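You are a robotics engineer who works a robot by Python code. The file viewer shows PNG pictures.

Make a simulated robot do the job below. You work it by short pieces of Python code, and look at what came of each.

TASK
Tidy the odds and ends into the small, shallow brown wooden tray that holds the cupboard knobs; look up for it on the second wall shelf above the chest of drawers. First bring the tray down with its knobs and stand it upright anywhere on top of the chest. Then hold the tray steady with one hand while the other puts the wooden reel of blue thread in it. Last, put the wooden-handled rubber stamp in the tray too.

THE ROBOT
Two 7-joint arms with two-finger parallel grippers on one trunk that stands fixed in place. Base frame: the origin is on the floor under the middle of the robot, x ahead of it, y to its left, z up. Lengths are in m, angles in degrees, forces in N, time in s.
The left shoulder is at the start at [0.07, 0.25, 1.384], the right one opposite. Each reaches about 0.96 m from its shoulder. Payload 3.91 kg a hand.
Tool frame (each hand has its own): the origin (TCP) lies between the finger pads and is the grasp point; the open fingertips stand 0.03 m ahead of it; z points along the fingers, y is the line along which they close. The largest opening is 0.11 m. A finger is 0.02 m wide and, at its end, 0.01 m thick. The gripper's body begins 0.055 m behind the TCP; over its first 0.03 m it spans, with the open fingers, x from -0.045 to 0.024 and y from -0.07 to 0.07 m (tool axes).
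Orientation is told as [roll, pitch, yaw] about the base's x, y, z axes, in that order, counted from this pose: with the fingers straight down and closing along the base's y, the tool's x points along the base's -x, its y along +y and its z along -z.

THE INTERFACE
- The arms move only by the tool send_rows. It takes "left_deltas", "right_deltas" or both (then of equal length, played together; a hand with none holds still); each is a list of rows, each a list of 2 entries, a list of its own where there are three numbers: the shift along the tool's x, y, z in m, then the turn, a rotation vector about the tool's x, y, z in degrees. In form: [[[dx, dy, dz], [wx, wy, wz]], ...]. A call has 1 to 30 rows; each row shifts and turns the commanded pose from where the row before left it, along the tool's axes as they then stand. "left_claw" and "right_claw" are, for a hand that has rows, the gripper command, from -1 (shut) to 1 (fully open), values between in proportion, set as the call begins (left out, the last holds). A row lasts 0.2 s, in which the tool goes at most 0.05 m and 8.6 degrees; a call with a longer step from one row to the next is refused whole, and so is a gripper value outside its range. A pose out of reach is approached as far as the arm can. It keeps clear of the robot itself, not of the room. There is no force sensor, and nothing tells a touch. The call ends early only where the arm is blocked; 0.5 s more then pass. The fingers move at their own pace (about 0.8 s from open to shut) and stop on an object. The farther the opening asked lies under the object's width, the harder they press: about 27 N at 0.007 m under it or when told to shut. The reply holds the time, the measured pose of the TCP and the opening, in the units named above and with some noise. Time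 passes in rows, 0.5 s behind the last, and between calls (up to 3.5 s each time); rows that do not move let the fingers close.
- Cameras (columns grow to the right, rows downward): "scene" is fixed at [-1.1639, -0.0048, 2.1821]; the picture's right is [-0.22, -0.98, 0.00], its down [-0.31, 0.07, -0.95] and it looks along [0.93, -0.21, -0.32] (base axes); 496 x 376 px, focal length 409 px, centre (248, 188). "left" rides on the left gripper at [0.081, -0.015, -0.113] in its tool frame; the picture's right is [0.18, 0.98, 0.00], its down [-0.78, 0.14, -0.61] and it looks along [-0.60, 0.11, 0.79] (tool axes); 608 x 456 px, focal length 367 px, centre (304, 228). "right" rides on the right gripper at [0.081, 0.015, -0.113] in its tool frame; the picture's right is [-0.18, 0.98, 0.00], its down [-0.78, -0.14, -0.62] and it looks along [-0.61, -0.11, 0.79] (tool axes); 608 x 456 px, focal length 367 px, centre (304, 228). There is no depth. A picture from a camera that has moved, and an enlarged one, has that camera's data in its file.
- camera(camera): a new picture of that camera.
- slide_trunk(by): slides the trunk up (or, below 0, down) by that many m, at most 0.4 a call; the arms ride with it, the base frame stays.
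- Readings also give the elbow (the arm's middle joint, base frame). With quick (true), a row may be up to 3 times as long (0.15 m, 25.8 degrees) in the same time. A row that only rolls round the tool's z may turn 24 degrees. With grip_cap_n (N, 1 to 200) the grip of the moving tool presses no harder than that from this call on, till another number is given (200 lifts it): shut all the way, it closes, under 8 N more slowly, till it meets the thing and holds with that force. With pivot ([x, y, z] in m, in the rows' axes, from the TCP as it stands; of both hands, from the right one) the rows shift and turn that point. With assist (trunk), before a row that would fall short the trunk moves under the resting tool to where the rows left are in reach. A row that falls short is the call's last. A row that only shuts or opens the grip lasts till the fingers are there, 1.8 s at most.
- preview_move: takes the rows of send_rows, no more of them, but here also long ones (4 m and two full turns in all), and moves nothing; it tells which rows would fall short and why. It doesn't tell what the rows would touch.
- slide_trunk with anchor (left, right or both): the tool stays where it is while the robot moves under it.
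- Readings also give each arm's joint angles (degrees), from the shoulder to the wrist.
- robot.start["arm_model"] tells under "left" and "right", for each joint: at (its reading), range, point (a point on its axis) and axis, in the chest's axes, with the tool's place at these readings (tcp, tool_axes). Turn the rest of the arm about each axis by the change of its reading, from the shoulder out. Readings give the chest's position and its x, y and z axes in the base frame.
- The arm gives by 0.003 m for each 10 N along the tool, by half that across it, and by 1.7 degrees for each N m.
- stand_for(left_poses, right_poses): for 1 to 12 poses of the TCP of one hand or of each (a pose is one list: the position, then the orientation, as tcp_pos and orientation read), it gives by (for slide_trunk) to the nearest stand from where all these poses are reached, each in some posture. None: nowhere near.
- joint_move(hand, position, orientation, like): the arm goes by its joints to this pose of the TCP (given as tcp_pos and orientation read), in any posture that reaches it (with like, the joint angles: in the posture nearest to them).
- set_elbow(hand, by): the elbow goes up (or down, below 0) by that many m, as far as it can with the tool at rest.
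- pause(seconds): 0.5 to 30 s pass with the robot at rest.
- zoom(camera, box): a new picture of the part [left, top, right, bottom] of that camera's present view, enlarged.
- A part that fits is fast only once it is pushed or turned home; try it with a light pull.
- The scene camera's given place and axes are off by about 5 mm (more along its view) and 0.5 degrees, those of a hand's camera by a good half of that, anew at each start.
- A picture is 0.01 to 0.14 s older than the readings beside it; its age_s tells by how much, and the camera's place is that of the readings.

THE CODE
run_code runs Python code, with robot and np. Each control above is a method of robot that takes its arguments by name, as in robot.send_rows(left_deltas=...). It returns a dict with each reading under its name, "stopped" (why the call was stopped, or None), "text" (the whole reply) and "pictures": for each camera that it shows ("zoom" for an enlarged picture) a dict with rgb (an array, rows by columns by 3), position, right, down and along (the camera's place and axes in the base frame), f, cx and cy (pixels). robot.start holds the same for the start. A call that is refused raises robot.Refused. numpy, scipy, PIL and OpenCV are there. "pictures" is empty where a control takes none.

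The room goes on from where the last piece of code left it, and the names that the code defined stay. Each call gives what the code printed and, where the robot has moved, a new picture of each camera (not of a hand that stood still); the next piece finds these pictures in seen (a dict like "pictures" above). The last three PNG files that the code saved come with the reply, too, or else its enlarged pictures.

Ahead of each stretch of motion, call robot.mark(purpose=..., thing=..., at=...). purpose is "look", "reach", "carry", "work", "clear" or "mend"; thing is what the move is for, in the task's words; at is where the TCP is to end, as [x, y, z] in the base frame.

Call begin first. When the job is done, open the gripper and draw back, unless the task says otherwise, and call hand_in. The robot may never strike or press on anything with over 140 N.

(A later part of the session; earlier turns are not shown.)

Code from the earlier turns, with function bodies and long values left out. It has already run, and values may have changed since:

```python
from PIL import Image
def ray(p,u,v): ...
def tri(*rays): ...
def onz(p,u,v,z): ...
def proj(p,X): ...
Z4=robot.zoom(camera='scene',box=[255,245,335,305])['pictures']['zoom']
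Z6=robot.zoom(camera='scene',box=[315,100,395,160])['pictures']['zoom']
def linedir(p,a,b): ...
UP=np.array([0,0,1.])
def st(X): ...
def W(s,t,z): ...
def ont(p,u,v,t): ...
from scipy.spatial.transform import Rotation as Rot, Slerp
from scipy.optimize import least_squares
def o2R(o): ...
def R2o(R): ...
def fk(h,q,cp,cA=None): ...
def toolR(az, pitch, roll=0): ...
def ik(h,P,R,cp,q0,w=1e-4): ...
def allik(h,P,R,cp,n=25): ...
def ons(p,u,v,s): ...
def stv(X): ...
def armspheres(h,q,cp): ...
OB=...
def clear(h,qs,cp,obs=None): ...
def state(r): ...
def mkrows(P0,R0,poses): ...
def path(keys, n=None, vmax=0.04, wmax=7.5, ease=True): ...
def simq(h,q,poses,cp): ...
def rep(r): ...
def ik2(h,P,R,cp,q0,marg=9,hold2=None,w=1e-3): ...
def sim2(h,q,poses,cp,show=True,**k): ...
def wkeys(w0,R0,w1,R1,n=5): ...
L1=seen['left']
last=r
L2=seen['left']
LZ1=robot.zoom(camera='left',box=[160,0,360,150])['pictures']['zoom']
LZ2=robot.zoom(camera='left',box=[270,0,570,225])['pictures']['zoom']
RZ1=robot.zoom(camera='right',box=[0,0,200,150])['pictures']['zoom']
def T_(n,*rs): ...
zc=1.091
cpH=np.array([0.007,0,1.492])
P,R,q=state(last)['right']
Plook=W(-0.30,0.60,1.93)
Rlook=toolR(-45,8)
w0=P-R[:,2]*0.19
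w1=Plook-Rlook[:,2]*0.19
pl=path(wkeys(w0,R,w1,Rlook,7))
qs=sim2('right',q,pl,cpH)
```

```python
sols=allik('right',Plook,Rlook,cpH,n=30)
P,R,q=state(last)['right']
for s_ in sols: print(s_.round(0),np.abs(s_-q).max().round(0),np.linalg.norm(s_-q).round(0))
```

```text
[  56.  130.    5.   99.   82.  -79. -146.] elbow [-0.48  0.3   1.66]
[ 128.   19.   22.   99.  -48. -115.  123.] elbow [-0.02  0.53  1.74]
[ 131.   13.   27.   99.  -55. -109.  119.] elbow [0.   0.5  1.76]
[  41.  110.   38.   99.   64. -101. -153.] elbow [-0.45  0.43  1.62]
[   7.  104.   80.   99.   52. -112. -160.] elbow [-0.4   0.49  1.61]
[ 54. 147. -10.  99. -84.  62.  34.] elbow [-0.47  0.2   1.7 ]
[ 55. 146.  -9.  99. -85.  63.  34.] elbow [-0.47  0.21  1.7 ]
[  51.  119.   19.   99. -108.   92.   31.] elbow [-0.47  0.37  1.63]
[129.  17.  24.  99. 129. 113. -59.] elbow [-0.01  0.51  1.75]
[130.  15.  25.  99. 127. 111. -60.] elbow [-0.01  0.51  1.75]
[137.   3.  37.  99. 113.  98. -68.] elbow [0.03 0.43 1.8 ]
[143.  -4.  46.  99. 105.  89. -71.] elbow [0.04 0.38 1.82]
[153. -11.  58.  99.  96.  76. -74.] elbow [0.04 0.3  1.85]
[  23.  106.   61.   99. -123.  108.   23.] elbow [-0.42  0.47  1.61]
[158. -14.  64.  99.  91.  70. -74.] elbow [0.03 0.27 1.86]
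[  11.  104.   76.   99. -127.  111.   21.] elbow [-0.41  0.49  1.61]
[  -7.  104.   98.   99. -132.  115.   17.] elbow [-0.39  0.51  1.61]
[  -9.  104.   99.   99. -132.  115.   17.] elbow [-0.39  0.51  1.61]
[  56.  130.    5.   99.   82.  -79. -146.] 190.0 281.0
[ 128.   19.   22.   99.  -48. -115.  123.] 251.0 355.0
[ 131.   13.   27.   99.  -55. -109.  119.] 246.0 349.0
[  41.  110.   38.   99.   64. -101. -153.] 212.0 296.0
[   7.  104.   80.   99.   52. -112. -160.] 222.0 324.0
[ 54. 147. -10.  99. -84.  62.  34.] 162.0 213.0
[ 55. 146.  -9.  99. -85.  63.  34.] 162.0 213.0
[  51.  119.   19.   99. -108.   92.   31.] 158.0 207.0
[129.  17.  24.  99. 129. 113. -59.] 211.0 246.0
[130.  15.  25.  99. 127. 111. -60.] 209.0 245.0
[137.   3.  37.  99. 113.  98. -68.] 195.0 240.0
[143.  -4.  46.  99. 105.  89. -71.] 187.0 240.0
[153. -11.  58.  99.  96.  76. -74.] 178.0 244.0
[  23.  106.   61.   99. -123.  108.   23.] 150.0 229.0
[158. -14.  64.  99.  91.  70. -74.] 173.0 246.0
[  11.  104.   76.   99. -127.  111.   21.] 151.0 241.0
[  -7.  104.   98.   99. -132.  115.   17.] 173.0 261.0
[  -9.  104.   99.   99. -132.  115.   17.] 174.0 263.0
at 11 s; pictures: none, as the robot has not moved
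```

```python
qA,e=ik2('right',Plook,Rlook,cpH,[51,119,19,99,-108,92,31]);print(qA.round(0))
qs=[q+(qA-q)*u for u in np.linspace(0,1,16)]
for qq in qs:
    T,Rt,p=fk('right',qq,cpH);print(qq.round(0),'el',st(p[3]).round(2),'wr',st(p[5]).round(2),'tcp',st(T).round(2),'z',stv(Rt[:,2]).round(2))
print(clear('right',qs,cpH))
for sg,tp in((-0.20,0.52),(-0.385,0.70)):
    print('grip at',sg)
    Rg=toolR(-45,35);Pg=W(sg,0.84,1.87)
    qs=sim2('right',qA,path([(Plook,Rlook),(Pg,Rg)])[1::2]+[(Pg,Rg)],cpH)
    print('carry')
    keys=[(Pg,Rg),(W(sg,0.60,1.88),toolR(-45,35)),(W(-0.15,0.55,1.6),toolR(0,35)),(W(-0.0,tp,1.3),toolR(45,35)),(W(0.0,tp,1.14),toolR(45,35))]
    qs=sim2('right',qs[-1],path(keys)[1::2],cpH)
```

```text
[  51.  119.   19.   99. -108.   92.   31.]
[  99.   44.  -75.   94.  -82.  111. -128.] el [-0.1   0.62  1.54] wr [0.25 0.6  1.68] tcp [0.25 0.6  1.49] z [[ 0.  0. -1.]]
[  96.   49.  -69.   94.  -84.  109. -117.] el [-0.13  0.63  1.53] wr [0.2  0.63 1.69] tcp [0.22 0.63 1.5 ] z [[ 0.1  -0.01 -0.99]]
[  92.   54.  -62.   94.  -85.  108. -106.] el [-0.17  0.63  1.51] wr [0.15 0.66 1.7 ] tcp [0.19 0.66 1.51] z [[ 0.2   0.   -0.98]]
[ 89.  59. -56.  95. -87. 107. -96.] el [-0.2   0.62  1.5 ] wr [0.1  0.68 1.71] tcp [0.15 0.69 1.52] z [[ 0.28  0.04 -0.96]]
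[ 86.  64. -50.  95. -89. 106. -85.] el [-0.24  0.61  1.49] wr [0.04 0.7  1.72] tcp [0.11 0.72 1.54] z [[ 0.35  0.1  -0.93]]
[ 83.  69. -44.  96. -91. 104. -75.] el [-0.27  0.6   1.49] wr [-0.01  0.71  1.73] tcp [0.07 0.74 1.56] z [[ 0.4   0.17 -0.9 ]]
[ 80.  74. -37.  96. -92. 103. -64.] el [-0.31  0.59  1.49] wr [-0.07  0.71  1.74] tcp [0.02 0.76 1.58] z [[ 0.43  0.26 -0.86]]
[ 77.  79. -31.  96. -94. 102. -54.] el [-0.34  0.57  1.49] wr [-0.12  0.7   1.76] tcp [-0.04  0.77  1.6 ] z [[ 0.44  0.36 -0.82]]
[ 73.  84. -25.  97. -96. 101. -43.] el [-0.37  0.55  1.5 ] wr [-0.17  0.69  1.77] tcp [-0.09  0.78  1.63] z [[ 0.43  0.47 -0.77]]
[ 70.  89. -18.  97. -98.  99. -33.] el [-0.39  0.53  1.51] wr [-0.21  0.67  1.8 ] tcp [-0.14  0.78  1.66] z [[ 0.39  0.57 -0.72]]
[ 67.  94. -12.  98. -99.  98. -22.] el [-0.42  0.5   1.52] wr [-0.25  0.64  1.82] tcp [-0.18  0.76  1.7 ] z [[ 0.34  0.68 -0.65]]
[  64.   99.   -6.   98. -101.   97.  -12.] el [-0.44  0.48  1.54] wr [-0.28  0.6   1.85] tcp [-0.23  0.75  1.74] z [[ 0.28  0.77 -0.57]]
[  61.  104.    0.   98. -103.   96.   -1.] el [-0.45  0.45  1.56] wr [-0.3   0.56  1.88] tcp [-0.26  0.72  1.78] z [[ 0.21  0.85 -0.48]]
[  58.  109.    7.   99. -104.   94.   10.] el [-0.46  0.42  1.58] wr [-0.31  0.51  1.9 ] tcp [-0.28  0.69  1.83] z [[ 0.13  0.91 -0.38]]
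[  54.  114.   13.   99. -106.   93.   20.] el [-0.47  0.4   1.6 ] wr [-0.31  0.46  1.93] tcp [-0.3   0.65  1.88] z [[ 0.06  0.96 -0.27]]
[  51.  119.   19.   99. -108.   92.   31.] el [-0.47  0.37  1.63] wr [-0.3   0.41  1.96] tcp [-0.3   0.6   1.93] z [[-0.    0.99 -0.14]]
{'shelf1': (-0.045, 4, 'wrist'), 'shelf2': (-0.036, 8, 'fore')}
grip at -0.2
[  44.  119.   18.   95. -107.   90.   32.] el [-0.459  0.385  1.65 ] wr [-0.278  0.469  1.963] tcp [-0.278  0.653  1.917] 
[  31.  121.   19.   87. -103.   87.   33.] el [-0.433  0.402  1.682] wr [-0.249  0.545  1.97 ] tcp [-0.249  0.722  1.9  ] 
[ 17. 124.  21.  76. -97.  83.  31.] el [-0.393  0.424  1.716] wr [-0.221  0.625  1.976] tcp [-0.221  0.79   1.882] 
[  5. 127.  24.  65. -91.  81.  28.] el [-0.353  0.447  1.739] wr [-0.2    0.684  1.979] tcp [-0.2   0.84  1.87] 
[  5. 127.  24.  65. -91.  81.  28.] el [-0.353  0.447  1.739] wr [-0.2    0.684  1.979] tcp [-0.2   0.84  1.87] 
carry
[ 15. 126.  22.  75. -93.  87.  32.] el [-0.383  0.423  1.729] wr [-0.204  0.624  1.984] tcp [-0.204  0.78   1.875] 
[ 25. 125.  22.  85. -92.  95.  36.] el [-0.412  0.396  1.716] wr [-0.21   0.546  1.987] tcp [-0.21   0.702  1.878] 
[ 32. 127.  23.  93. -89. 102.  41.] el [-0.431  0.369  1.71 ] wr [-0.209  0.468  1.989] tcp [-0.209  0.623  1.88 ] 
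[ 37. 123.  25. 101. -83. 103.  41.] el [-0.446  0.378  1.681] wr [-0.213  0.433  1.964] tcp [-0.186  0.586  1.855] 
[ 49. 108.  20. 114. -83. 106.  39.] el [-0.455  0.433  1.592] wr [-0.232  0.429  1.888] tcp [-0.174  0.574  1.779] 
[ 80. 113. -17. 124. -77.  92.  33.] el [-0.491  0.385  1.537] wr [-0.246  0.432  1.81 ] tcp [-0.165  0.565  1.701] 
[ 95. 123. -39. 133. -71.  78.  22.] el [-0.514  0.326  1.49 ] wr [-0.257  0.438  1.733] tcp [-0.155  0.555  1.624] 
[102. 129. -57. 140. -69.  68.  10.] el [-0.519  0.29   1.452] wr [-0.255  0.445  1.66 ] tcp [-0.132  0.54   1.551] 
[104. 130. -72. 144. -70.  59.  -1.] el [-0.518  0.289  1.439] wr [-0.23   0.463  1.596] tcp [-0.091  0.53   1.485] SHORT
[104. 125. -89. 144. -73.  51. -12.] el [-0.512  0.319  1.439] wr [-0.198  0.493  1.533] tcp [-0.046  0.524  1.422] SHORT
[ 101.  120. -105.  144.  -80.   39.  -21.] el [-0.504  0.353  1.451] wr [-0.164  0.501  1.461] tcp [-0.01   0.521  1.352] 
[ 101.  115. -121.  138.  -77.   31.  -39.] el [-0.493  0.382  1.451] wr [-0.156  0.52   1.384] tcp [-0.     0.52   1.275] 
[ 103.  111. -137.  132.  -76.   19.  -49.] el [-0.479  0.411  1.449] wr [-0.156  0.52   1.306] tcp [-0.     0.52   1.197] 
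[  94.  100. -141.  127.  -32.    6.  -95.] el [-0.446  0.467  1.473] wr [-0.155  0.52   1.25 ] tcp [-0.    0.52  1.14] 
grip at -0.385
[  48.  117.   17.   92. -107.   91.   26.] el [-0.466  0.386  1.632] wr [-0.319  0.469  1.963] tcp [-0.319  0.653  1.917] 
[  41.  117.   16.   81. -105.   89.   20.] el [-0.452  0.401  1.646] wr [-0.343  0.545  1.97 ] tcp [-0.343  0.722  1.9  ] 
[  29.  119.   18.   65. -100.   86.   12.] el [-0.428  0.418  1.674] wr [-0.367  0.625  1.976] tcp [-0.367  0.79   1.882] 
[ 16. 121.  21.  50. -94.  83.   5.] el [-0.394  0.438  1.703] wr [-0.385  0.684  1.979] tcp [-0.385  0.84   1.87 ] 
[ 16. 121.  21.  50. -94.  83.   5.] el [-0.394  0.438  1.703] wr [-0.385  0.684  1.979] tcp [-0.385  0.84   1.87 ] 
carry
[ 29. 120.  18.  60. -98.  90.   8.] el [-0.426  0.414  1.681] wr [-0.396  0.625  1.984] tcp [-0.396  0.781  1.875] 
[  41.  120.   15.   70. -100.   99.   11.] el [-0.454  0.387  1.657] wr [-0.405  0.548  1.987] tcp [-0.405  0.703  1.878] 
[ 51. 123.  12.  80. -96. 106.  15.] el [-0.474  0.353  1.646] wr [-0.4    0.47   1.989] tcp [-0.4    0.626  1.88 ] 
[ 57. 125.   9.  90. -84. 106.  20.] el [-0.487  0.325  1.634] wr [-0.371  0.42   1.974] tcp [-0.349  0.574  1.864] 
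[ 67. 121.   4. 103. -78. 106.  25.] el [-0.496  0.342  1.592] wr [-0.341  0.401  1.924] tcp [-0.295  0.55   1.815] 
[ 79. 116.  -5. 115. -75. 104.  29.] el [-0.497  0.367  1.546] wr [-0.311  0.396  1.865] tcp [-0.245  0.537  1.756] 
[ 91. 117. -22. 125. -71.  95.  29.] el [-0.505  0.356  1.507] wr [-0.285  0.403  1.801] tcp [-0.2    0.534  1.692] 
[ 99. 122. -40. 134. -71.  82.  23.] el [-0.512  0.332  1.475] wr [-0.264  0.425  1.734] tcp [-0.161  0.542  1.625] 
[102. 125. -58. 136. -72.  70.  10.] el [-0.514  0.32   1.456] wr [-0.252  0.472  1.669] tcp [-0.13  0.57  1.56] 
[101. 122. -73. 134. -74.  59.  -1.] el [-0.508  0.341  1.459] wr [-0.228  0.53   1.611] tcp [-0.093  0.607  1.502] 
[100. 115. -85. 128. -73.  50. -14.] el [-0.494  0.382  1.468] wr [-0.2    0.589  1.555] tcp [-0.055  0.645  1.446] 
[ 99. 108. -97. 120. -66.  43. -32.] el [-0.471  0.429  1.473] wr [-0.173  0.647  1.494] tcp [-0.02   0.68   1.386] 
[  99.  101. -109.  110.  -52.   40.  -56.] el [-0.445  0.469  1.477] wr [-0.156  0.694  1.422] tcp [-0.     0.7    1.314] 
[  98.   97. -120.  106.  -40.   33.  -74.] el [-0.429  0.489  1.478] wr [-0.156  0.7    1.344] tcp [0.    0.7   1.236] 
[  91.   90. -127.  100.  -17.   27.  -99.] el [-0.399  0.52   1.481] wr [-0.156  0.7    1.267] tcp [0.    0.7   1.158]
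at 11 s; pictures: none, as the robot has not moved
```

```python
P,R,q=state(last)['right']
w0=P-R[:,2]*0.19;w1=Plook-Rlook[:,2]*0.19
keys=[]
for u in np.linspace(0,1,13):
    Ru=fk('right',q+(qA-q)*u,cpH)[1] if 0<u<1 else (R if u==0 else Rlook)
    wv=w0+(w1-w0)*u+UP*0.03*np.sin(np.pi*u)
    keys.append((wv+Ru[:,2]*0.19,Ru))
pl=path(keys,wmax=8.2,vmax=0.045);print(len(pl))
qs=sim2('right',q,pl,cpH);print(clear('right',qs,cpH))
rows=mkrows(P,R,pl);print(robot.preview_move(right_deltas=rows)['text'])
```

```text
29
[ 103.   45.  -81.   95.  -78.  106. -124.] el [-0.114  0.622  1.564] wr [0.236 0.6   1.681] tcp [0.242 0.598 1.491] 
[ 104.   47.  -80.   97.  -77.  105. -115.] el [-0.129  0.622  1.567] wr [0.218 0.594 1.693] tcp [0.233 0.592 1.504] 
[ 105.   49.  -79.   99.  -76.  103. -107.] el [-0.143  0.621  1.57 ] wr [0.2   0.587 1.705] tcp [0.225 0.586 1.517] 
[106.  51. -78. 101. -75. 102. -99.] el [-0.156  0.619  1.573] wr [0.183 0.581 1.717] tcp [0.216 0.581 1.53 ] 
[108.  53. -77. 103. -75. 101. -91.] el [-0.17   0.617  1.576] wr [0.165 0.575 1.729] tcp [0.206 0.576 1.544] 
[109.  54. -76. 105. -74. 100. -83.] el [-0.183  0.615  1.58 ] wr [0.147 0.568 1.741] tcp [0.196 0.573 1.558] 
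[111.  56. -76. 106. -74. 100. -75.] el [-0.196  0.612  1.583] wr [0.129 0.562 1.753] tcp [0.186 0.571 1.572] 
[112.  58. -75. 108. -74.  99. -67.] el [-0.208  0.609  1.586] wr [0.112 0.556 1.764] tcp [0.174 0.57  1.586] 
[114.  59. -75. 109. -75.  99. -59.] el [-0.221  0.605  1.588] wr [0.094 0.55  1.775] tcp [0.162 0.57  1.599] 
[116.  61. -74. 110. -75. 100. -52.] el [-0.233  0.601  1.591] wr [0.076 0.544 1.786] tcp [0.15  0.571 1.613] 
[118.  62. -73. 111. -76. 100. -45.] el [-0.245  0.597  1.593] wr [0.058 0.537 1.797] tcp [0.136 0.572 1.627] 
[120.  64. -73. 111. -77. 101. -37.] el [-0.256  0.593  1.594] wr [0.04  0.531 1.808] tcp [0.121 0.574 1.641] 
[122.  65. -73. 112. -78. 102. -31.] el [-0.267  0.588  1.596] wr [0.022 0.525 1.818] tcp [0.105 0.577 1.655] 
[124.  66. -72. 112. -79. 104. -24.] el [-0.278  0.584  1.596] wr [0.004 0.518 1.828] tcp [0.088 0.58  1.669] 
[126.  68. -71. 113. -81. 106. -18.] el [-0.287  0.579  1.597] wr [-0.014  0.512  1.838] tcp [0.069 0.584 1.683] 
[131.  69. -75. 113. -81. 106. -12.] el [-0.302  0.57   1.602] wr [-0.033  0.505  1.848] tcp [0.049 0.587 1.698] 
[138.  71. -81. 113. -83. 106.  -7.] el [-0.319  0.559  1.608] wr [-0.052  0.498  1.857] tcp [0.028 0.591 1.712] 
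[148.  72. -89. 113. -83. 107.  -2.] el [-0.337  0.546  1.614] wr [-0.071  0.492  1.867] tcp [0.006 0.595 1.727] 
[158.  73. -97. 112. -85. 107.   2.] el [-0.354  0.532  1.618] wr [-0.091  0.485  1.875] tcp [-0.018  0.599  1.742] 
[162.  74. -99. 112. -88. 109.   7.] el [-0.362  0.526  1.617] wr [-0.111  0.478  1.884] tcp [-0.043  0.603  1.758] 
[163.  75. -97. 111. -92. 112.  10.] el [-0.367  0.525  1.612] wr [-0.131  0.471  1.893] tcp [-0.069  0.606  1.774] 
[163.  75. -94. 110. -96. 115.  13.] el [-0.37   0.523  1.608] wr [-0.152  0.464  1.901] tcp [-0.097  0.609  1.792] 
[ 170.   76.  -98.  110. -100.  115.   16.] el [-0.38   0.515  1.607] wr [-0.174  0.457  1.909] tcp [-0.126  0.611  1.81 ] SHORT
[ 170.   77.  -95.  109. -106.  115.   17.] el [-0.384  0.515  1.598] wr [-0.198  0.452  1.913] tcp [-0.157  0.612  1.829] SHORT
[ 170.   78.  -92.  108. -112.  115.   17.] el [-0.386  0.515  1.593] wr [-0.222  0.445  1.918] tcp [-0.188  0.612  1.849] SHORT
[ 170.   78.  -88.  106. -118.  115.   17.] el [-0.388  0.514  1.592] wr [-0.245  0.437  1.925] tcp [-0.22   0.61   1.871] SHORT
[ 170.   78.  -85.  104. -124.  115.   17.] el [-0.388  0.513  1.595] wr [-0.268  0.428  1.935] tcp [-0.252  0.607  1.894] SHORT
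[ 170.   77.  -81.  101. -130.  115.   17.] el [-0.386  0.511  1.603] wr [-0.29   0.417  1.949] tcp [-0.285  0.603  1.918] SHORT
[ 169.   76.  -78.  100. -133.  115.   17.] el [-0.384  0.511  1.608] wr [-0.3    0.412  1.955] tcp [-0.3   0.6   1.93] 
{'shelf1': (0.018, 0, 'upper'), 'shelf2': (0.026, 20, 'tip')}
right hand would fall short: row 24, 25 (row 24: joint 1, 6 at its end (1 is at the shoulder); short by 0.035 m and 8.0 degrees; another posture of the arm reaches the last pose; with assist the robot looks for a place from which the rows are in reach)
at 11 s; pictures: scene
```

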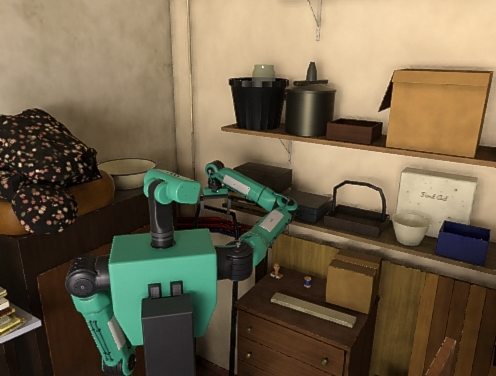

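```python
P,R,q=state(last)['right']
Plook=W(-0.30,0.63,1.93);Rlook=toolR(-45,8)
qA,e=ik2('right',Plook,Rlook,cpH,[51,119,19,99,-108,92,31]);print(qA.round(0))
def jkeys(h,q0,q1,cp,bul,P0,R0,P1,R1,n=13):
    keys=[]
    for u in np.linspace(0,1,n):
        T,Rt,_=fk(h,q0+(q1-q0)*u+np.array(bul)*np.sin(np.pi*u),cp)
        keys.append((P0,R0) if u==0 else (P1,R1) if u==1 else (T,Rt))
    return keys
keys=jkeys('right',q,qA,cpH,[0,5,0,24,0,-12,0],P,R,Plook,Rlook)
pl=path(keys,wmax=8.2,vmax=0.045);print(len(pl))
qs=sim2('right',q,pl,cpH);print(clear('right',qs,cpH))
rows=mkrows(P,R,pl);print(robot.preview_move(right_deltas=rows[:30])['text'])
```

```text
[  49.  118.   18.   97. -110.   89.   30.]
28
[ 101.   46.  -79.   95.  -80.  106. -125.] el [-0.119  0.624  1.555] wr [0.231 0.605 1.677] tcp [0.239 0.605 1.487] 
[ 101.   50.  -77.   98.  -80.  103. -119.] el [-0.145  0.624  1.552] wr [0.202 0.607 1.682] tcp [0.225 0.609 1.493] 
[ 102.   54.  -76.  101.  -81.  100. -113.] el [-0.171  0.622  1.548] wr [0.173 0.609 1.686] tcp [0.211 0.614 1.5  ] 
[ 102.   57.  -75.  104.  -81.   97. -107.] el [-0.197  0.619  1.545] wr [0.144 0.61  1.689] tcp [0.196 0.62  1.506] 
[ 102.   61.  -74.  106.  -82.   94. -101.] el [-0.222  0.614  1.541] wr [0.116 0.61  1.692] tcp [0.179 0.626 1.514] 
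[102.  65. -73. 109. -83.  92. -95.] el [-0.247  0.607  1.538] wr [0.088 0.608 1.696] tcp [0.162 0.631 1.522] 
[102.  68. -72. 111. -84.  89. -89.] el [-0.271  0.599  1.534] wr [0.061 0.605 1.699] tcp [0.144 0.637 1.532] 
[103.  72. -71. 113. -85.  88. -83.] el [-0.293  0.59   1.531] wr [0.034 0.602 1.703] tcp [0.126 0.642 1.542] 
[104.  75. -70. 115. -87.  86. -77.] el [-0.314  0.58   1.528] wr [0.009 0.598 1.708] tcp [0.107 0.648 1.553] 
[104.  78. -69. 116. -88.  85. -71.] el [-0.333  0.569  1.524] wr [-0.015  0.592  1.713] tcp [0.087 0.654 1.565] 
[105.  81. -68. 118. -89.  84. -65.] el [-0.35   0.558  1.521] wr [-0.038  0.587  1.719] tcp [0.067 0.659 1.578] 
[106.  84. -67. 119. -91.  84. -59.] el [-0.365  0.548  1.518] wr [-0.06   0.582  1.725] tcp [0.046 0.665 1.592] 
[108.  86. -66. 119. -93.  84. -53.] el [-0.378  0.538  1.514] wr [-0.081  0.576  1.733] tcp [0.025 0.67  1.607] 
[109.  88. -65. 119. -95.  85. -48.] el [-0.388  0.53   1.511] wr [-0.1    0.57   1.742] tcp [0.003 0.676 1.623] 
[110.  90. -63. 119. -97.  86. -42.] el [-0.396  0.523  1.508] wr [-0.12   0.564  1.751] tcp [-0.019  0.68   1.64 ] 
[112.  91. -62. 119. -99.  88. -36.] el [-0.402  0.518  1.506] wr [-0.137  0.558  1.763] tcp [-0.042  0.685  1.658] 
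[ 113.   91.  -60.  118. -101.   89.  -31.] el [-0.406  0.513  1.505] wr [-0.155  0.552  1.775] tcp [-0.065  0.688  1.678] 
[ 115.   92.  -58.  117. -103.   92.  -26.] el [-0.408  0.512  1.504] wr [-0.172  0.546  1.788] tcp [-0.089  0.691  1.698] 
[ 116.   91.  -57.  116. -106.   94.  -21.] el [-0.408  0.512  1.505] wr [-0.188  0.539  1.802] tcp [-0.113  0.692  1.72 ] 
[ 118.   91.  -55.  114. -109.   97.  -16.] el [-0.406  0.514  1.508] wr [-0.204  0.531  1.818] tcp [-0.137  0.692  1.742] 
[ 120.   90.  -53.  113. -112.  100.  -12.] el [-0.402  0.518  1.512] wr [-0.219  0.523  1.835] tcp [-0.161  0.69   1.766] 
[ 122.   88.  -51.  111. -116.  103.   -8.] el [-0.396  0.522  1.518] wr [-0.234  0.514  1.852] tcp [-0.185  0.687  1.79 ] 
[ 126.   86.  -50.  108. -120.  106.   -4.] el [-0.388  0.529  1.528] wr [-0.248  0.504  1.87 ] tcp [-0.208  0.681  1.815] 
[ 137.   84.  -58.  106. -123.  108.   -0.] el [-0.385  0.53   1.541] wr [-0.262  0.492  1.889] tcp [-0.231  0.674  1.84 ] 
[ 154.   83.  -73.  104. -126.  109.    5.] el [-0.387  0.524  1.558] wr [-0.274  0.48   1.908] tcp [-0.253  0.664  1.866] 
[ 161.   80.  -77.  101. -129.  110.    9.] el [-0.386  0.521  1.575] wr [-0.286  0.465  1.927] tcp [-0.273  0.651  1.892] 
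[ 162.   78.  -74.   98. -133.  111.   13.] el [-0.38   0.52   1.593] wr [-0.296  0.449  1.947] tcp [-0.292  0.637  1.918] 
[ 162.   76.  -73.   97. -135.  112.   15.] el [-0.377  0.52   1.602] wr [-0.3    0.442  1.956] tcp [-0.3   0.63  1.93] 
{'shelf1': (-0.012, 11, 'tip'), 'shelf2': (-0.012, 20, 'tip')}
every row is in reach
at 11 s; pictures: scene
```

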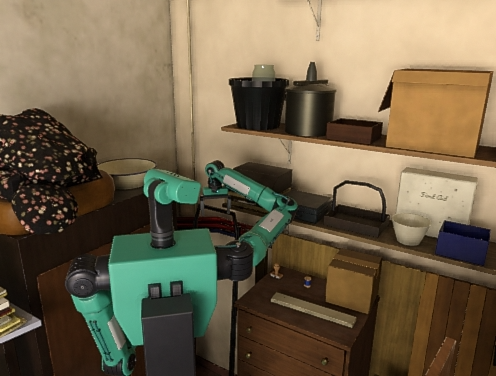

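```python
P,R,q=state(last)['right']
Plook=W(-0.30,0.61,1.94);Rlook=toolR(-45,10)
qA,e=ik2('right',Plook,Rlook,cpH,[51,119,19,99,-108,92,31]);print(qA.round(0))
qM=np.array([105,92,-62,134,-100,98,-35.])
PM,RM,pp=fk('right',qM,cpH);print(st(PM),st(pp[5]),stv(RM.T).round(2))
keys=jkeys('right',q,qM,cpH,[0,0,0,4,0,0,0],P,R,PM,RM,n=9)
pl=path(keys,wmax=8.2,vmax=0.045);print(len(pl))
qs=sim2('right',q,pl,cpH);print(clear('right',qs,cpH))
qm=qs[-1]
qs2=[qm+(qA-qm)*u for u in np.linspace(0,1,11)]
for qq in qs2:
    T,Rt,p=fk('right',qq,cpH);print(qq.round(0),'el',st(p[3]).round(2),'wr',st(p[5]).round(2),'tcp',st(T).round(2),'z',stv(Rt[:,2]).round(2))
print(clear('right',qs2,cpH))
rows=mkrows(P,R,pl);print(robot.preview_move(right_deltas=rows[:30])['text'])
```

```text
[  48.  121.   20.   96. -106.   91.   30.]
[-0.0336  0.619   1.5633] [-0.0923  0.4967  1.6963] [[ 0.9  -0.44 -0.01]
 [ 0.31  0.63  0.71]
 [ 0.31  0.64 -0.7 ]]
16
[ 104.   46.  -81.   95.  -80.  106. -125.] el [-0.121  0.622  1.565] wr [0.231 0.6   1.679] tcp [0.235 0.604 1.49 ] 
[ 105.   50.  -81.   99.  -81.  105. -118.] el [-0.146  0.621  1.566] wr [0.204 0.594 1.688] tcp [0.216 0.607 1.498] 
[ 106.   53.  -80.  103.  -82.  104. -111.] el [-0.17   0.619  1.566] wr [0.176 0.588 1.693] tcp [0.196 0.61  1.505] 
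[ 107.   57.  -80.  107.  -84.  104. -105.] el [-0.194  0.616  1.564] wr [0.15  0.582 1.697] tcp [0.175 0.612 1.511] 
[107.  60. -79. 110. -85. 103. -98.] el [-0.218  0.612  1.562] wr [0.124 0.576 1.7  ] tcp [0.156 0.614 1.517] 
[108.  63. -78. 113. -87. 102. -92.] el [-0.241  0.606  1.558] wr [0.099 0.568 1.702] tcp [0.136 0.616 1.522] 
[109.  67. -78. 116. -88. 101. -85.] el [-0.262  0.599  1.554] wr [0.074 0.562 1.704] tcp [0.117 0.618 1.527] 
[110.  70. -77. 119. -90. 101. -79.] el [-0.283  0.592  1.55 ] wr [0.051 0.554 1.704] tcp [0.099 0.619 1.532] 
[110.  73. -76. 121. -91. 100. -73.] el [-0.303  0.584  1.544] wr [0.029 0.547 1.705] tcp [0.08  0.62  1.537] 
[111.  76. -76. 124. -93. 100. -67.] el [-0.321  0.574  1.539] wr [0.008 0.54  1.705] tcp [0.062 0.621 1.541] 
[112.  79. -75. 126. -94. 100. -61.] el [-0.339  0.564  1.533] wr [-0.012  0.533  1.704] tcp [0.044 0.621 1.546] 
[112.  82. -74. 128. -95.  99. -55.] el [-0.356  0.554  1.526] wr [-0.032  0.525  1.703] tcp [0.027 0.622 1.55 ] 
[113.  85. -73. 130. -97.  99. -49.] el [-0.372  0.543  1.519] wr [-0.05   0.518  1.702] tcp [0.009 0.622 1.554] 
[114.  88. -72. 131. -98.  99. -43.] el [-0.387  0.531  1.512] wr [-0.068  0.509  1.7  ] tcp [-0.008  0.621  1.558] 
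[ 114.   91.  -72.  133. -100.   98.  -38.] el [-0.401  0.519  1.504] wr [-0.085  0.501  1.697] tcp [-0.026  0.62   1.562] 
[ 115.   92.  -71.  134. -100.   98.  -35.] el [-0.407  0.513  1.501] wr [-0.092  0.497  1.696] tcp [-0.034  0.619  1.563] 
{'shelf1': (0.014, 0, 'body'), 'shelf2': (0.093, 2, 'fore')}
[ 115.   92.  -71.  134. -100.   98.  -35.] el [-0.41  0.51  1.5 ] wr [-0.09  0.5   1.7 ] tcp [-0.03  0.62  1.56] z [[ 0.31  0.64 -0.7 ]]
[ 108.   95.  -62.  130. -101.   98.  -29.] el [-0.42  0.5   1.5 ] wr [-0.12  0.51  1.71] tcp [-0.06  0.64  1.59] z [[ 0.3   0.68 -0.67]]
[ 101.   98.  -53.  126. -101.   97.  -22.] el [-0.43  0.48  1.5 ] wr [-0.15  0.53  1.73] tcp [-0.1   0.66  1.61] z [[ 0.28  0.71 -0.64]]
[  95.  101.  -44.  122. -102.   96.  -16.] el [-0.45  0.47  1.5 ] wr [-0.19  0.53  1.75] tcp [-0.14  0.68  1.64] z [[ 0.25  0.76 -0.6 ]]
[  88.  103.  -35.  119. -102.   95.   -9.] el [-0.46  0.45  1.51] wr [-0.22  0.53  1.78] tcp [-0.18  0.68  1.67] z [[ 0.21  0.8  -0.56]]
[  81.  106.  -26.  115. -103.   95.   -3.] el [-0.47  0.43  1.53] wr [-0.25  0.53  1.81] tcp [-0.21  0.69  1.71] z [[ 0.17  0.84 -0.52]]
[  74.  109.  -16.  111. -104.   94.    4.] el [-0.48  0.41  1.54] wr [-0.27  0.51  1.84] tcp [-0.25  0.68  1.75] z [[ 0.12  0.88 -0.46]]
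[  68.  112.   -7.  107. -104.   93.   10.] el [-0.48  0.4   1.57] wr [-0.29  0.5   1.87] tcp [-0.27  0.67  1.79] z [[ 0.07  0.91 -0.4 ]]
[  61.  115.    2.  103. -105.   93.   17.] el [-0.48  0.39  1.59] wr [-0.3   0.48  1.9 ] tcp [-0.29  0.65  1.84] z [[ 0.04  0.94 -0.33]]
[  54.  118.   11.   99. -105.   92.   23.] el [-0.48  0.38  1.62] wr [-0.3   0.45  1.94] tcp [-0.3   0.63  1.89] z [[ 0.01  0.97 -0.25]]
[  48.  121.   20.   96. -106.   91.   30.] el [-0.47  0.37  1.65] wr [-0.3   0.42  1.97] tcp [-0.3   0.61  1.94] z [[-0.    0.98 -0.17]]
{'shelf1': (-0.012, 2, 'tip'), 'shelf2': (-0.012, 7, 'tip')}
every row is in reach
at 11 s; pictures: scene
```

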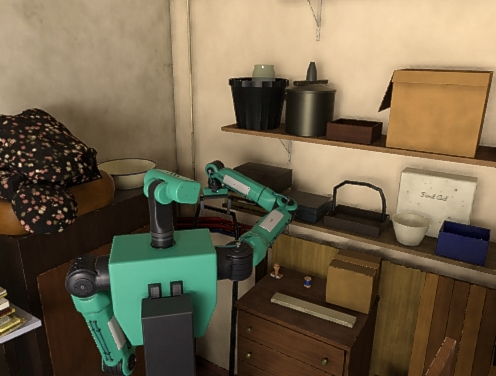

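```python
robot.mark(purpose='reach',thing='brown wooden tray on the second shelf',at=Plook.round(3).tolist())
r=robot.send_rows(right_deltas=rows);last=r;rep(r)
```

```text
t 15.5 stopped: None chest [ 0.003 -0.004  1.492]
  left tcp(s,t,z) [0.2186 0.363  1.2974] ori [0.6, 76.5, 98.6] w 0.1101 q [4.7, -8.6, -25.0, 126.2, 52.6, -80.2, 139.9] elbow [ 0.2118 -0.0441  1.101 ]
  right tcp(s,t,z) [-0.0341  0.6173  1.565 ] ori [45.7, -0.3, -109.0] w 0.1101 q [114.7, 91.2, -70.3, 134.2, -99.7, 99.3, -34.4] elbow [-0.404   0.5093  1.4991]
at 16 s; pictures: scene, right
```

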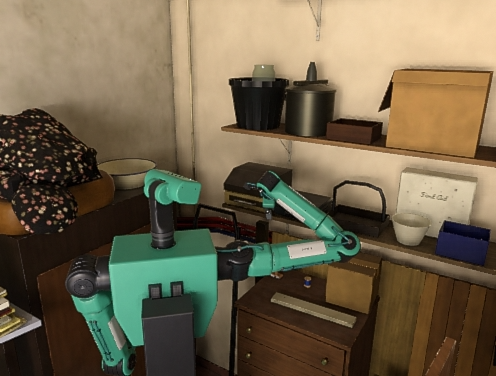

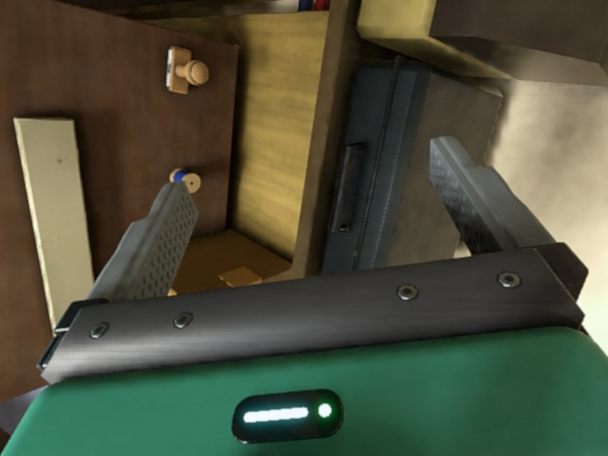

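```python
R2p=seen['right'];S2=seen['scene']
RZ2=robot.zoom(camera='right',box=[240,0,640-32,276])['pictures']['zoom']
RZ3=robot.zoom(camera='right',box=[0,20,280,230])['pictures']['zoom']
Zh=robot.zoom(camera='scene',box=[350,215,450,290])['pictures']['zoom']
```

```text
at 16 s; pictures: 052_zoom.png, 053_zoom.png, 054_zoom.png
```

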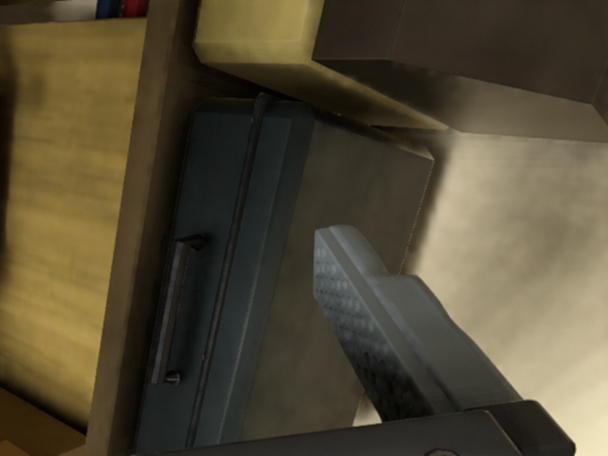

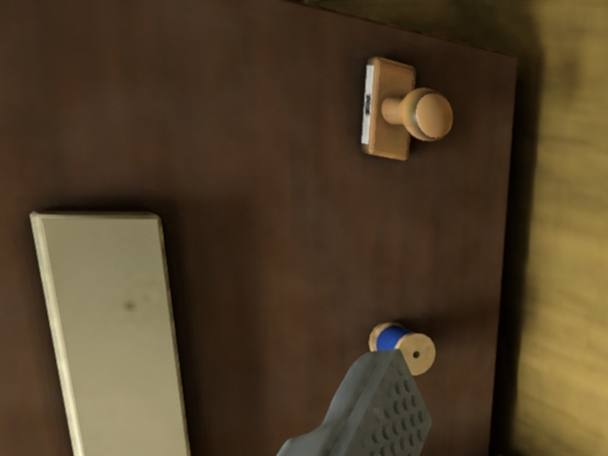

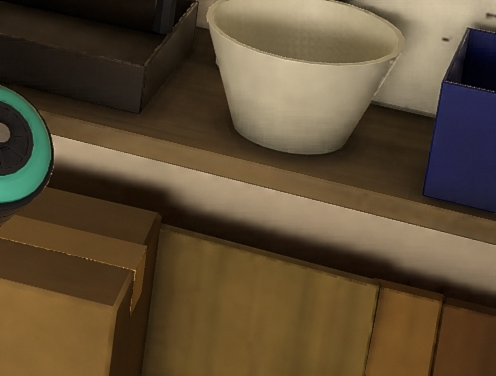

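```python
def edge_tz(*obs):
    # line along the wall: intersect rays projected to the (t,z) plane
    M=[];b=[]
    for p,u,v in obs:
        o,d=ray(p,u,v);o=stv(o)[0];d=stv(d)[0];n=np.array([-d[2],d[1]]);n/=np.linalg.norm(n);M.append(n);b.append(n@o[1:])
    M=np.array(M);b=np.array(b);x=np.linalg.lstsq(M,b,rcond=None)[0];return x.round(4),(M@x-b).round(4)
print('shelf1 lower edge',edge_tz((RZ2,149,5),(RZ2,86,440),(Zh,55,135),(Zh,494,238)))
print('shelf1 upper edge',edge_tz((RZ2,180,5),(RZ2,108,440),(Zh,60,115),(Zh,494,222)))
Xreel=T_('reel top',ray(LZ1,458,70),ray(RZ3,416,355))
T_('reel top3',ray(LZ1,458,70),ray(RZ3,416,355),ray(Z4,327,208))
Xknob=T_('stamp knob centre',ray(LZ1,198,66),ray(RZ1,146,240),ray(RZ3,426,114))
T_('VOID',ray(LZ1,208,190),ray(RZ1,224,176),ray(RZ3,368,104))
T_('chest bl',ray(LZ1,12,103),ray(RZ1,283,456),ray(RZ3,516,58))
T_('stick top fl',ray(LZ2,151,238),ray(RZ3,40,217))
T_('stick top bl',ray(LZ2,102,194),ray(RZ3,158,215))
```

```text
shelf1 lower edge (array([0.7949, 1.3973]), array([ 0.0005, -0.0005,  0.0013, -0.0013]))
shelf1 upper edge (array([0.8053, 1.4091]), array([-0.0003,  0.0003, -0.0016,  0.0016]))
reel top [-0.1486  0.821   1.1288] [0.0005 0.0005]
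reel top3 [-0.1404  0.8109  1.1348] [0.0009 0.0079 0.0073]
stamp knob centre [0.0207 0.8101 1.1493] [0.0017 0.003  0.0031]
VOID [0.0211 0.7976 1.0944] [0.0013 0.0024 0.0023]
chest bl [0.0739 0.9223 1.0844] [0.0021 0.0033 0.0037]
stick top fl [-0.0657  0.6083  1.1013] [0.0006 0.0006]
stick top bl [-0.0612  0.664   1.103 ] [0. 0.]
at 16 s; pictures: none, as the robot has not moved
```

```python
OB['shelf1']=[(-1.2,0.40),(0.785,1.1),(1.39,1.70)];OB['shelf2']=[(-1.2,0.40),(0.785,1.1),(1.79,1.83)]
P,R,q=state(last)['right']
Plook=W(-0.275,0.675,1.93);Rlook=toolR(-45,14)
qA,e=ik2('right',Plook,Rlook,cpH,[40,121,20,92,-106,90,30]);print(qA.round(0))
qs2=[q+(qA-q)*u for u in np.linspace(0,1,11)]
c=clear('right',qs2,cpH);print(c)
for qq in qs2[::2]:
    T,Rt,p=fk('right',qq,cpH);print(qq.round(0),'el',st(p[3]).round(2),'wr',st(p[5]).round(2),'tcp',st(T).round(2))
if min(v[0] for v in c.values())>0.015:
    robot.mark(purpose='reach',thing='brown wooden tray on the second shelf',at=Plook.round(3).tolist())
    r=robot.joint_move(hand='right',position=Plook.tolist(),orientation=R2o(Rlook).tolist(),like=qA.tolist());last=r;rep(r)
```

```text
[  39.  120.   20.   91. -107.   87.   31.]
{'shelf1': (0.021, 4, 'tip'), 'shelf2': (0.033, 7, 'tip')}
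[ 115.   91.  -70.  134. -100.   99.  -34.] el [-0.4   0.52  1.5 ] wr [-0.09  0.49  1.7 ] tcp [-0.03  0.61  1.57]
[  99.   97.  -52.  125. -101.   97.  -21.] el [-0.43  0.49  1.5 ] wr [-0.15  0.53  1.73] tcp [-0.1   0.67  1.61]
[  84.  103.  -34.  117. -102.   94.   -8.] el [-0.46  0.45  1.52] wr [-0.21  0.55  1.78] tcp [-0.17  0.7   1.66]
[  69.  109.  -16.  108. -104.   92.    5.] el [-0.47  0.42  1.55] wr [-0.26  0.55  1.83] tcp [-0.24  0.71  1.74]
[  54.  114.    2.   99. -105.   90.   18.] el [-0.47  0.4   1.61] wr [-0.28  0.52  1.9 ] tcp [-0.28  0.7   1.83]
[  39.  120.   20.   91. -107.   87.   31.] el [-0.45  0.39  1.66] wr [-0.28  0.49  1.98] tcp [-0.28  0.68  1.93]
t 19.1 stopped: None chest [ 1.000e-03 -3.000e-03  1.492e+00]
  left tcp(s,t,z) [0.2181 0.3631 1.2975] ori [0.6, 76.5, 98.6] w 0.1101 q [4.6, -8.6, -24.9, 126.0, 52.7, -80.1, 139.6] elbow [ 0.2137 -0.0454  1.1021]
  right tcp(s,t,z) [-0.2762  0.6773  1.9309] ori [-0.6, 75.7, 134.4] w 0.1101 q [39.2, 121.5, 19.0, 90.7, -105.2, 86.4, 31.8] elbow [-0.4535  0.3789  1.67  ]
at 19 s; pictures: scene, right
```

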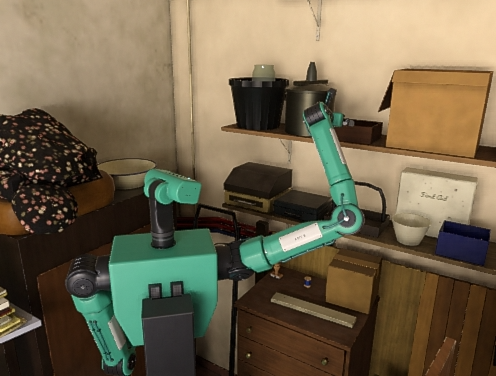

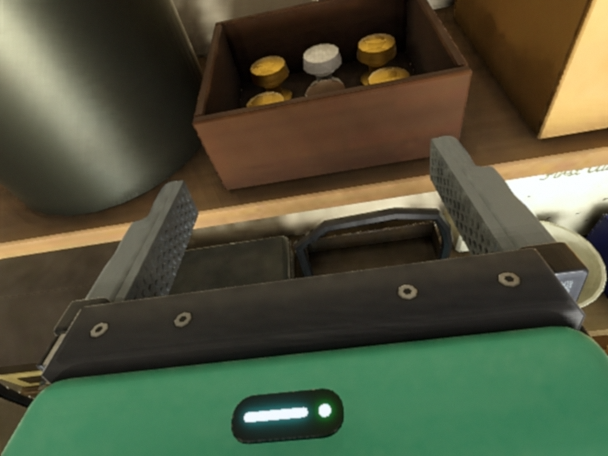

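```python
R3p=seen['right'];S3=seen['scene']
RZ4=robot.zoom(camera='right',box=[180,0,480,225])['pictures']['zoom']
RZ5=robot.zoom(camera='right',box=[0,0,304,228])['pictures']['zoom']
RZ6=robot.zoom(camera='right',box=[368,0,608,180])['pictures']['zoom']
def sv(p,name,g=0.7,k=2):
    im=np.clip((p['rgb']/255.)**g*255,0,255).astype(np.uint8);Image.fromarray(im).resize((int(im.shape[1]*k),int(im.shape[0]*k)),Image.BICUBIC).save(name)
sv(RZ4,'a.png');sv(RZ5,'b.png',k=1);sv(RZ6,'c.png',k=1)
```

```text
at 19 s; pictures: a.png, b.png, c.png
```

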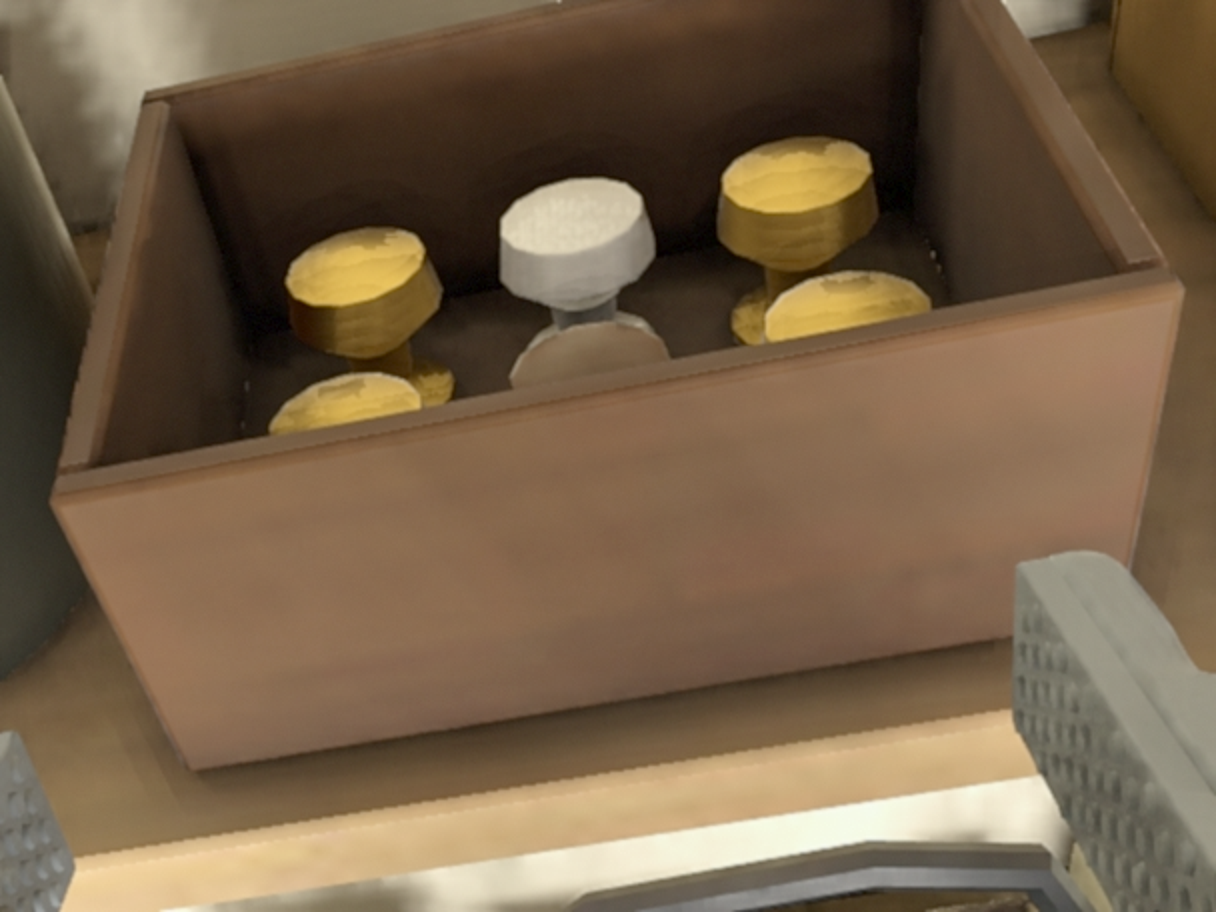

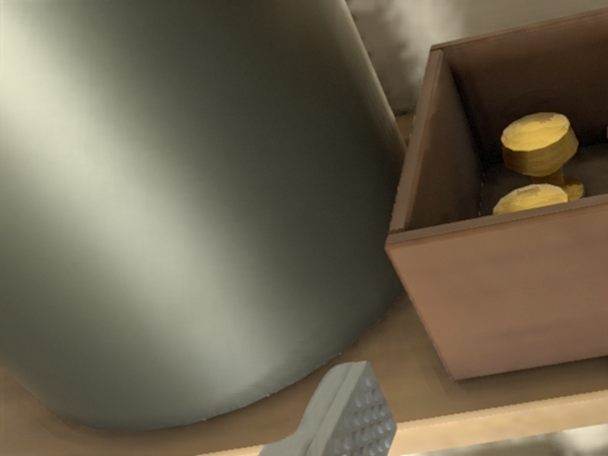

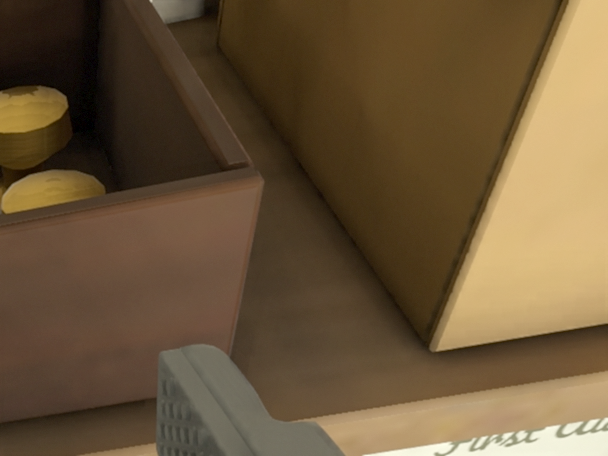

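```python
a=T_('fl top',ray(RZ4,52/2,497/2),ray(Z6,75,144))
b=T_('fr top',ray(RZ4,1183/2,284/2),ray(Z6,356,171))
c=T_('fl bot',ray(RZ4,193/2,769/2),ray(Z6,70,243))
d=T_('bl top',ray(RZ4,145/2,93/2),ray(Z6,160,114))
e_=T_('box fl bot',ray(RZ6,432,351),ray(Z6,441,293))
zt=(a[2]+b[2])/2;zs=c[2];print(zt,zs)
for n,p,uv,z in [('fl',RZ4,(26,248.5),zt),('fr',RZ4,(591.5,142),zt),('bl',RZ4,(72.5,46.5),zt),('right outer',RZ4,(501,0),zt),('right inner',RZ4,(481,0),zt),('right inner f',RZ4,(561,136),zt),('front inner',RZ4,(300,183),zt),('front outer',RZ4,(300,195),zt),('left inner',RZ4,(46,233),zt),('left inner b',RZ4,(85,53),zt),
   ('fl bot',RZ4,(96.5,384.5),zs),('f bot',RZ4,(505,318),zs),('box fl',RZ6,(432,351),zs),('box bl',RZ6,(217,45),zs),('shelf edge',RZ4,(40,428),zs),('shelf edge',RZ4,(505,354),zs)]:
    print(n,st(onz(p,*uv,z)))
pp=stv(np.array([onz(RZ5,*uv,zs) for uv in [(60,416),(130,430),(205,419),(280,390),(340,352),(380,320),(402,293)]]))
f=least_squares(lambda x:np.hypot(pp[:,0]-x[0],pp[:,1]-x[1])-x[2],[0,0.9,0.1]);print('pot',f.x,f.fun.round(4))
o,dd=ray(RZ5,348,0);o=stv(o)[0];dd=stv(dd)[0];n_=np.array([dd[1],-dd[0]])/np.hypot(*dd[:2]);print('pot silhouette radius',(f.x[:2]-o[:2])@n_)
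for zk in (0.035,0.04,0.045):
    print(zk,[st(onz(RZ4,u/2,v/2,zs+zk))[:2] for u,v in [(357,267),(572,216),(795,175),(345,412),(590,364),(848,310)]])
```

```text
fl top [-0.1903  0.8084  1.8917] [0.0052 0.0052]
fr top [-0.3808  0.7979  1.8965] [0.0034 0.0034]
fl bot [-0.1928  0.8045  1.8247] [0.0053 0.0053]
bl top [-0.1954  0.9532  1.8955] [0.0044 0.0044]
box fl bot [-0.442   0.8012  1.8252] [0.0049 0.0049]
1.894084200843719 1.8247284330012958
fl [-0.197   0.8059  1.8941]
fr [-0.3859  0.8068  1.8941]
bl [-0.1969  0.9632  1.8941]
right outer [-0.3854  0.9185  1.8941]
right inner [-0.3782  0.9223  1.8941]
right inner f [-0.3784  0.8133  1.8941]
front inner [-0.2932  0.8144  1.8941]
front outer [-0.2926  0.8075  1.8941]
left inner [-0.2033  0.813   1.8941]
left inner b [-0.2041  0.9531  1.8941]
fl bot [-0.1978  0.8062  1.8247]
f bot [-0.3651  0.8063  1.8247]
box fl [-0.4479  0.807   1.8247]
box bl [-0.4463  1.0226  1.8247]
shelf edge [-0.1756  0.7866  1.8247]
shelf edge [-0.3603  0.7871  1.8247]
pot [-0.06518373  0.91563641  0.11013156] [ 0.0001 -0.0003  0.0001  0.0003 -0.0005  0.0006 -0.0003]
pot silhouette radius 0.11148078387591527
0.035 [array([-0.2403,  0.9297]), array([-0.2925,  0.9335]), array([-0.3446,  0.9319]), array([-0.2385,  0.8701]), array([-0.2916,  0.8709]), array([-0.3457,  0.8729])]
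0.04 [array([-0.2417,  0.92  ]), array([-0.2924,  0.9237]), array([-0.3431,  0.9222]), array([-0.24  ,  0.8621]), array([-0.2916,  0.8628]), array([-0.3442,  0.8648])]
0.045 [array([-0.2432,  0.9103]), array([-0.2924,  0.9139]), array([-0.3416,  0.9124]), array([-0.2415,  0.8541]), array([-0.2916,  0.8548]), array([-0.3427,  0.8567])]
at 19 s; pictures: none, as the robot has not moved
```

```python
P,R,q=state(last)['right']
def intool(p,u,v,P,R,x=None,z=None,y=None):
    o,d=ray(p,u,v);o=R.T@(o-P);d=R.T@d
    i,val=(0,x) if x is not None else (2,z) if z is not None else (1,y)
    return (o+d*(val-o[i])/d[i]).round(4)
for n,uv in [('rail L front',(85,305)),('rail L back',(45,380)),('rail R front',(535,248)),('rail R back',(582,322)),('carriage R',(560,243)),('carriage R2',(589,268)),('carriage L',(70,302)),('carriage L2',(40,365)),('green L',(0,440)),('green R',(607,350))]:
    print(n,intool(R3p,*uv,P,R,x=0.024),intool(R3p,*uv,P,R,x=0.015))
for n,uv in [('tip L top',(183,181)),('tip L out',(166,184)),('tip R in',(431,140)),('tip R out',(455,136)),('step R',(475,165)),('step R2',(492,165)),('base R',(555,243)),('base R in',(520,248))]:
    print(n,intool(R3p,*uv,P,R,x=0.01))
RZ7=robot.zoom(camera='right',box=[380,120,608,380])['pictures']['zoom']
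Zi=robot.zoom(camera='scene',box=[290,80,390,155])['pictures']['zoom']
```

```text
rail L front [ 0.024  -0.0465 -0.058 ] [ 0.015  -0.0564 -0.049 ]
rail L back [ 0.024  -0.0453 -0.0765] [ 0.015  -0.055  -0.0705]
rail R front [ 0.024   0.0518 -0.0584] [ 0.015   0.0578 -0.0495]
rail R back [ 0.024   0.0506 -0.0764] [ 0.015   0.0563 -0.0703]
carriage R [ 0.024   0.0568 -0.0579] [ 0.015   0.0636 -0.0489]
carriage R2 [ 0.024   0.058  -0.0653] [ 0.015   0.065  -0.0575]
carriage L [ 0.024  -0.0512 -0.0564] [ 0.015  -0.0618 -0.0472]
carriage L2 [ 0.024  -0.0486 -0.073 ] [ 0.015  -0.0588 -0.0664]
green L [ 0.024  -0.0472 -0.087 ] [ 0.015  -0.0572 -0.0827]
green R [ 0.024   0.0512 -0.0816] [ 0.015   0.057  -0.0764]
tip L top [ 0.01   -0.0502  0.022 ]
tip L out [ 0.01   -0.0578  0.0218]
tip R in [0.01   0.0535 0.0221]
tip R out [0.01   0.0627 0.0221]
step R [ 0.01    0.0619 -0.0014]
step R2 [ 0.01    0.0669 -0.0031]
base R [ 0.01    0.0662 -0.0437]
base R in [ 0.01    0.0578 -0.0438]
at 19 s; pictures: 060_zoom.png, 061_zoom.png
```

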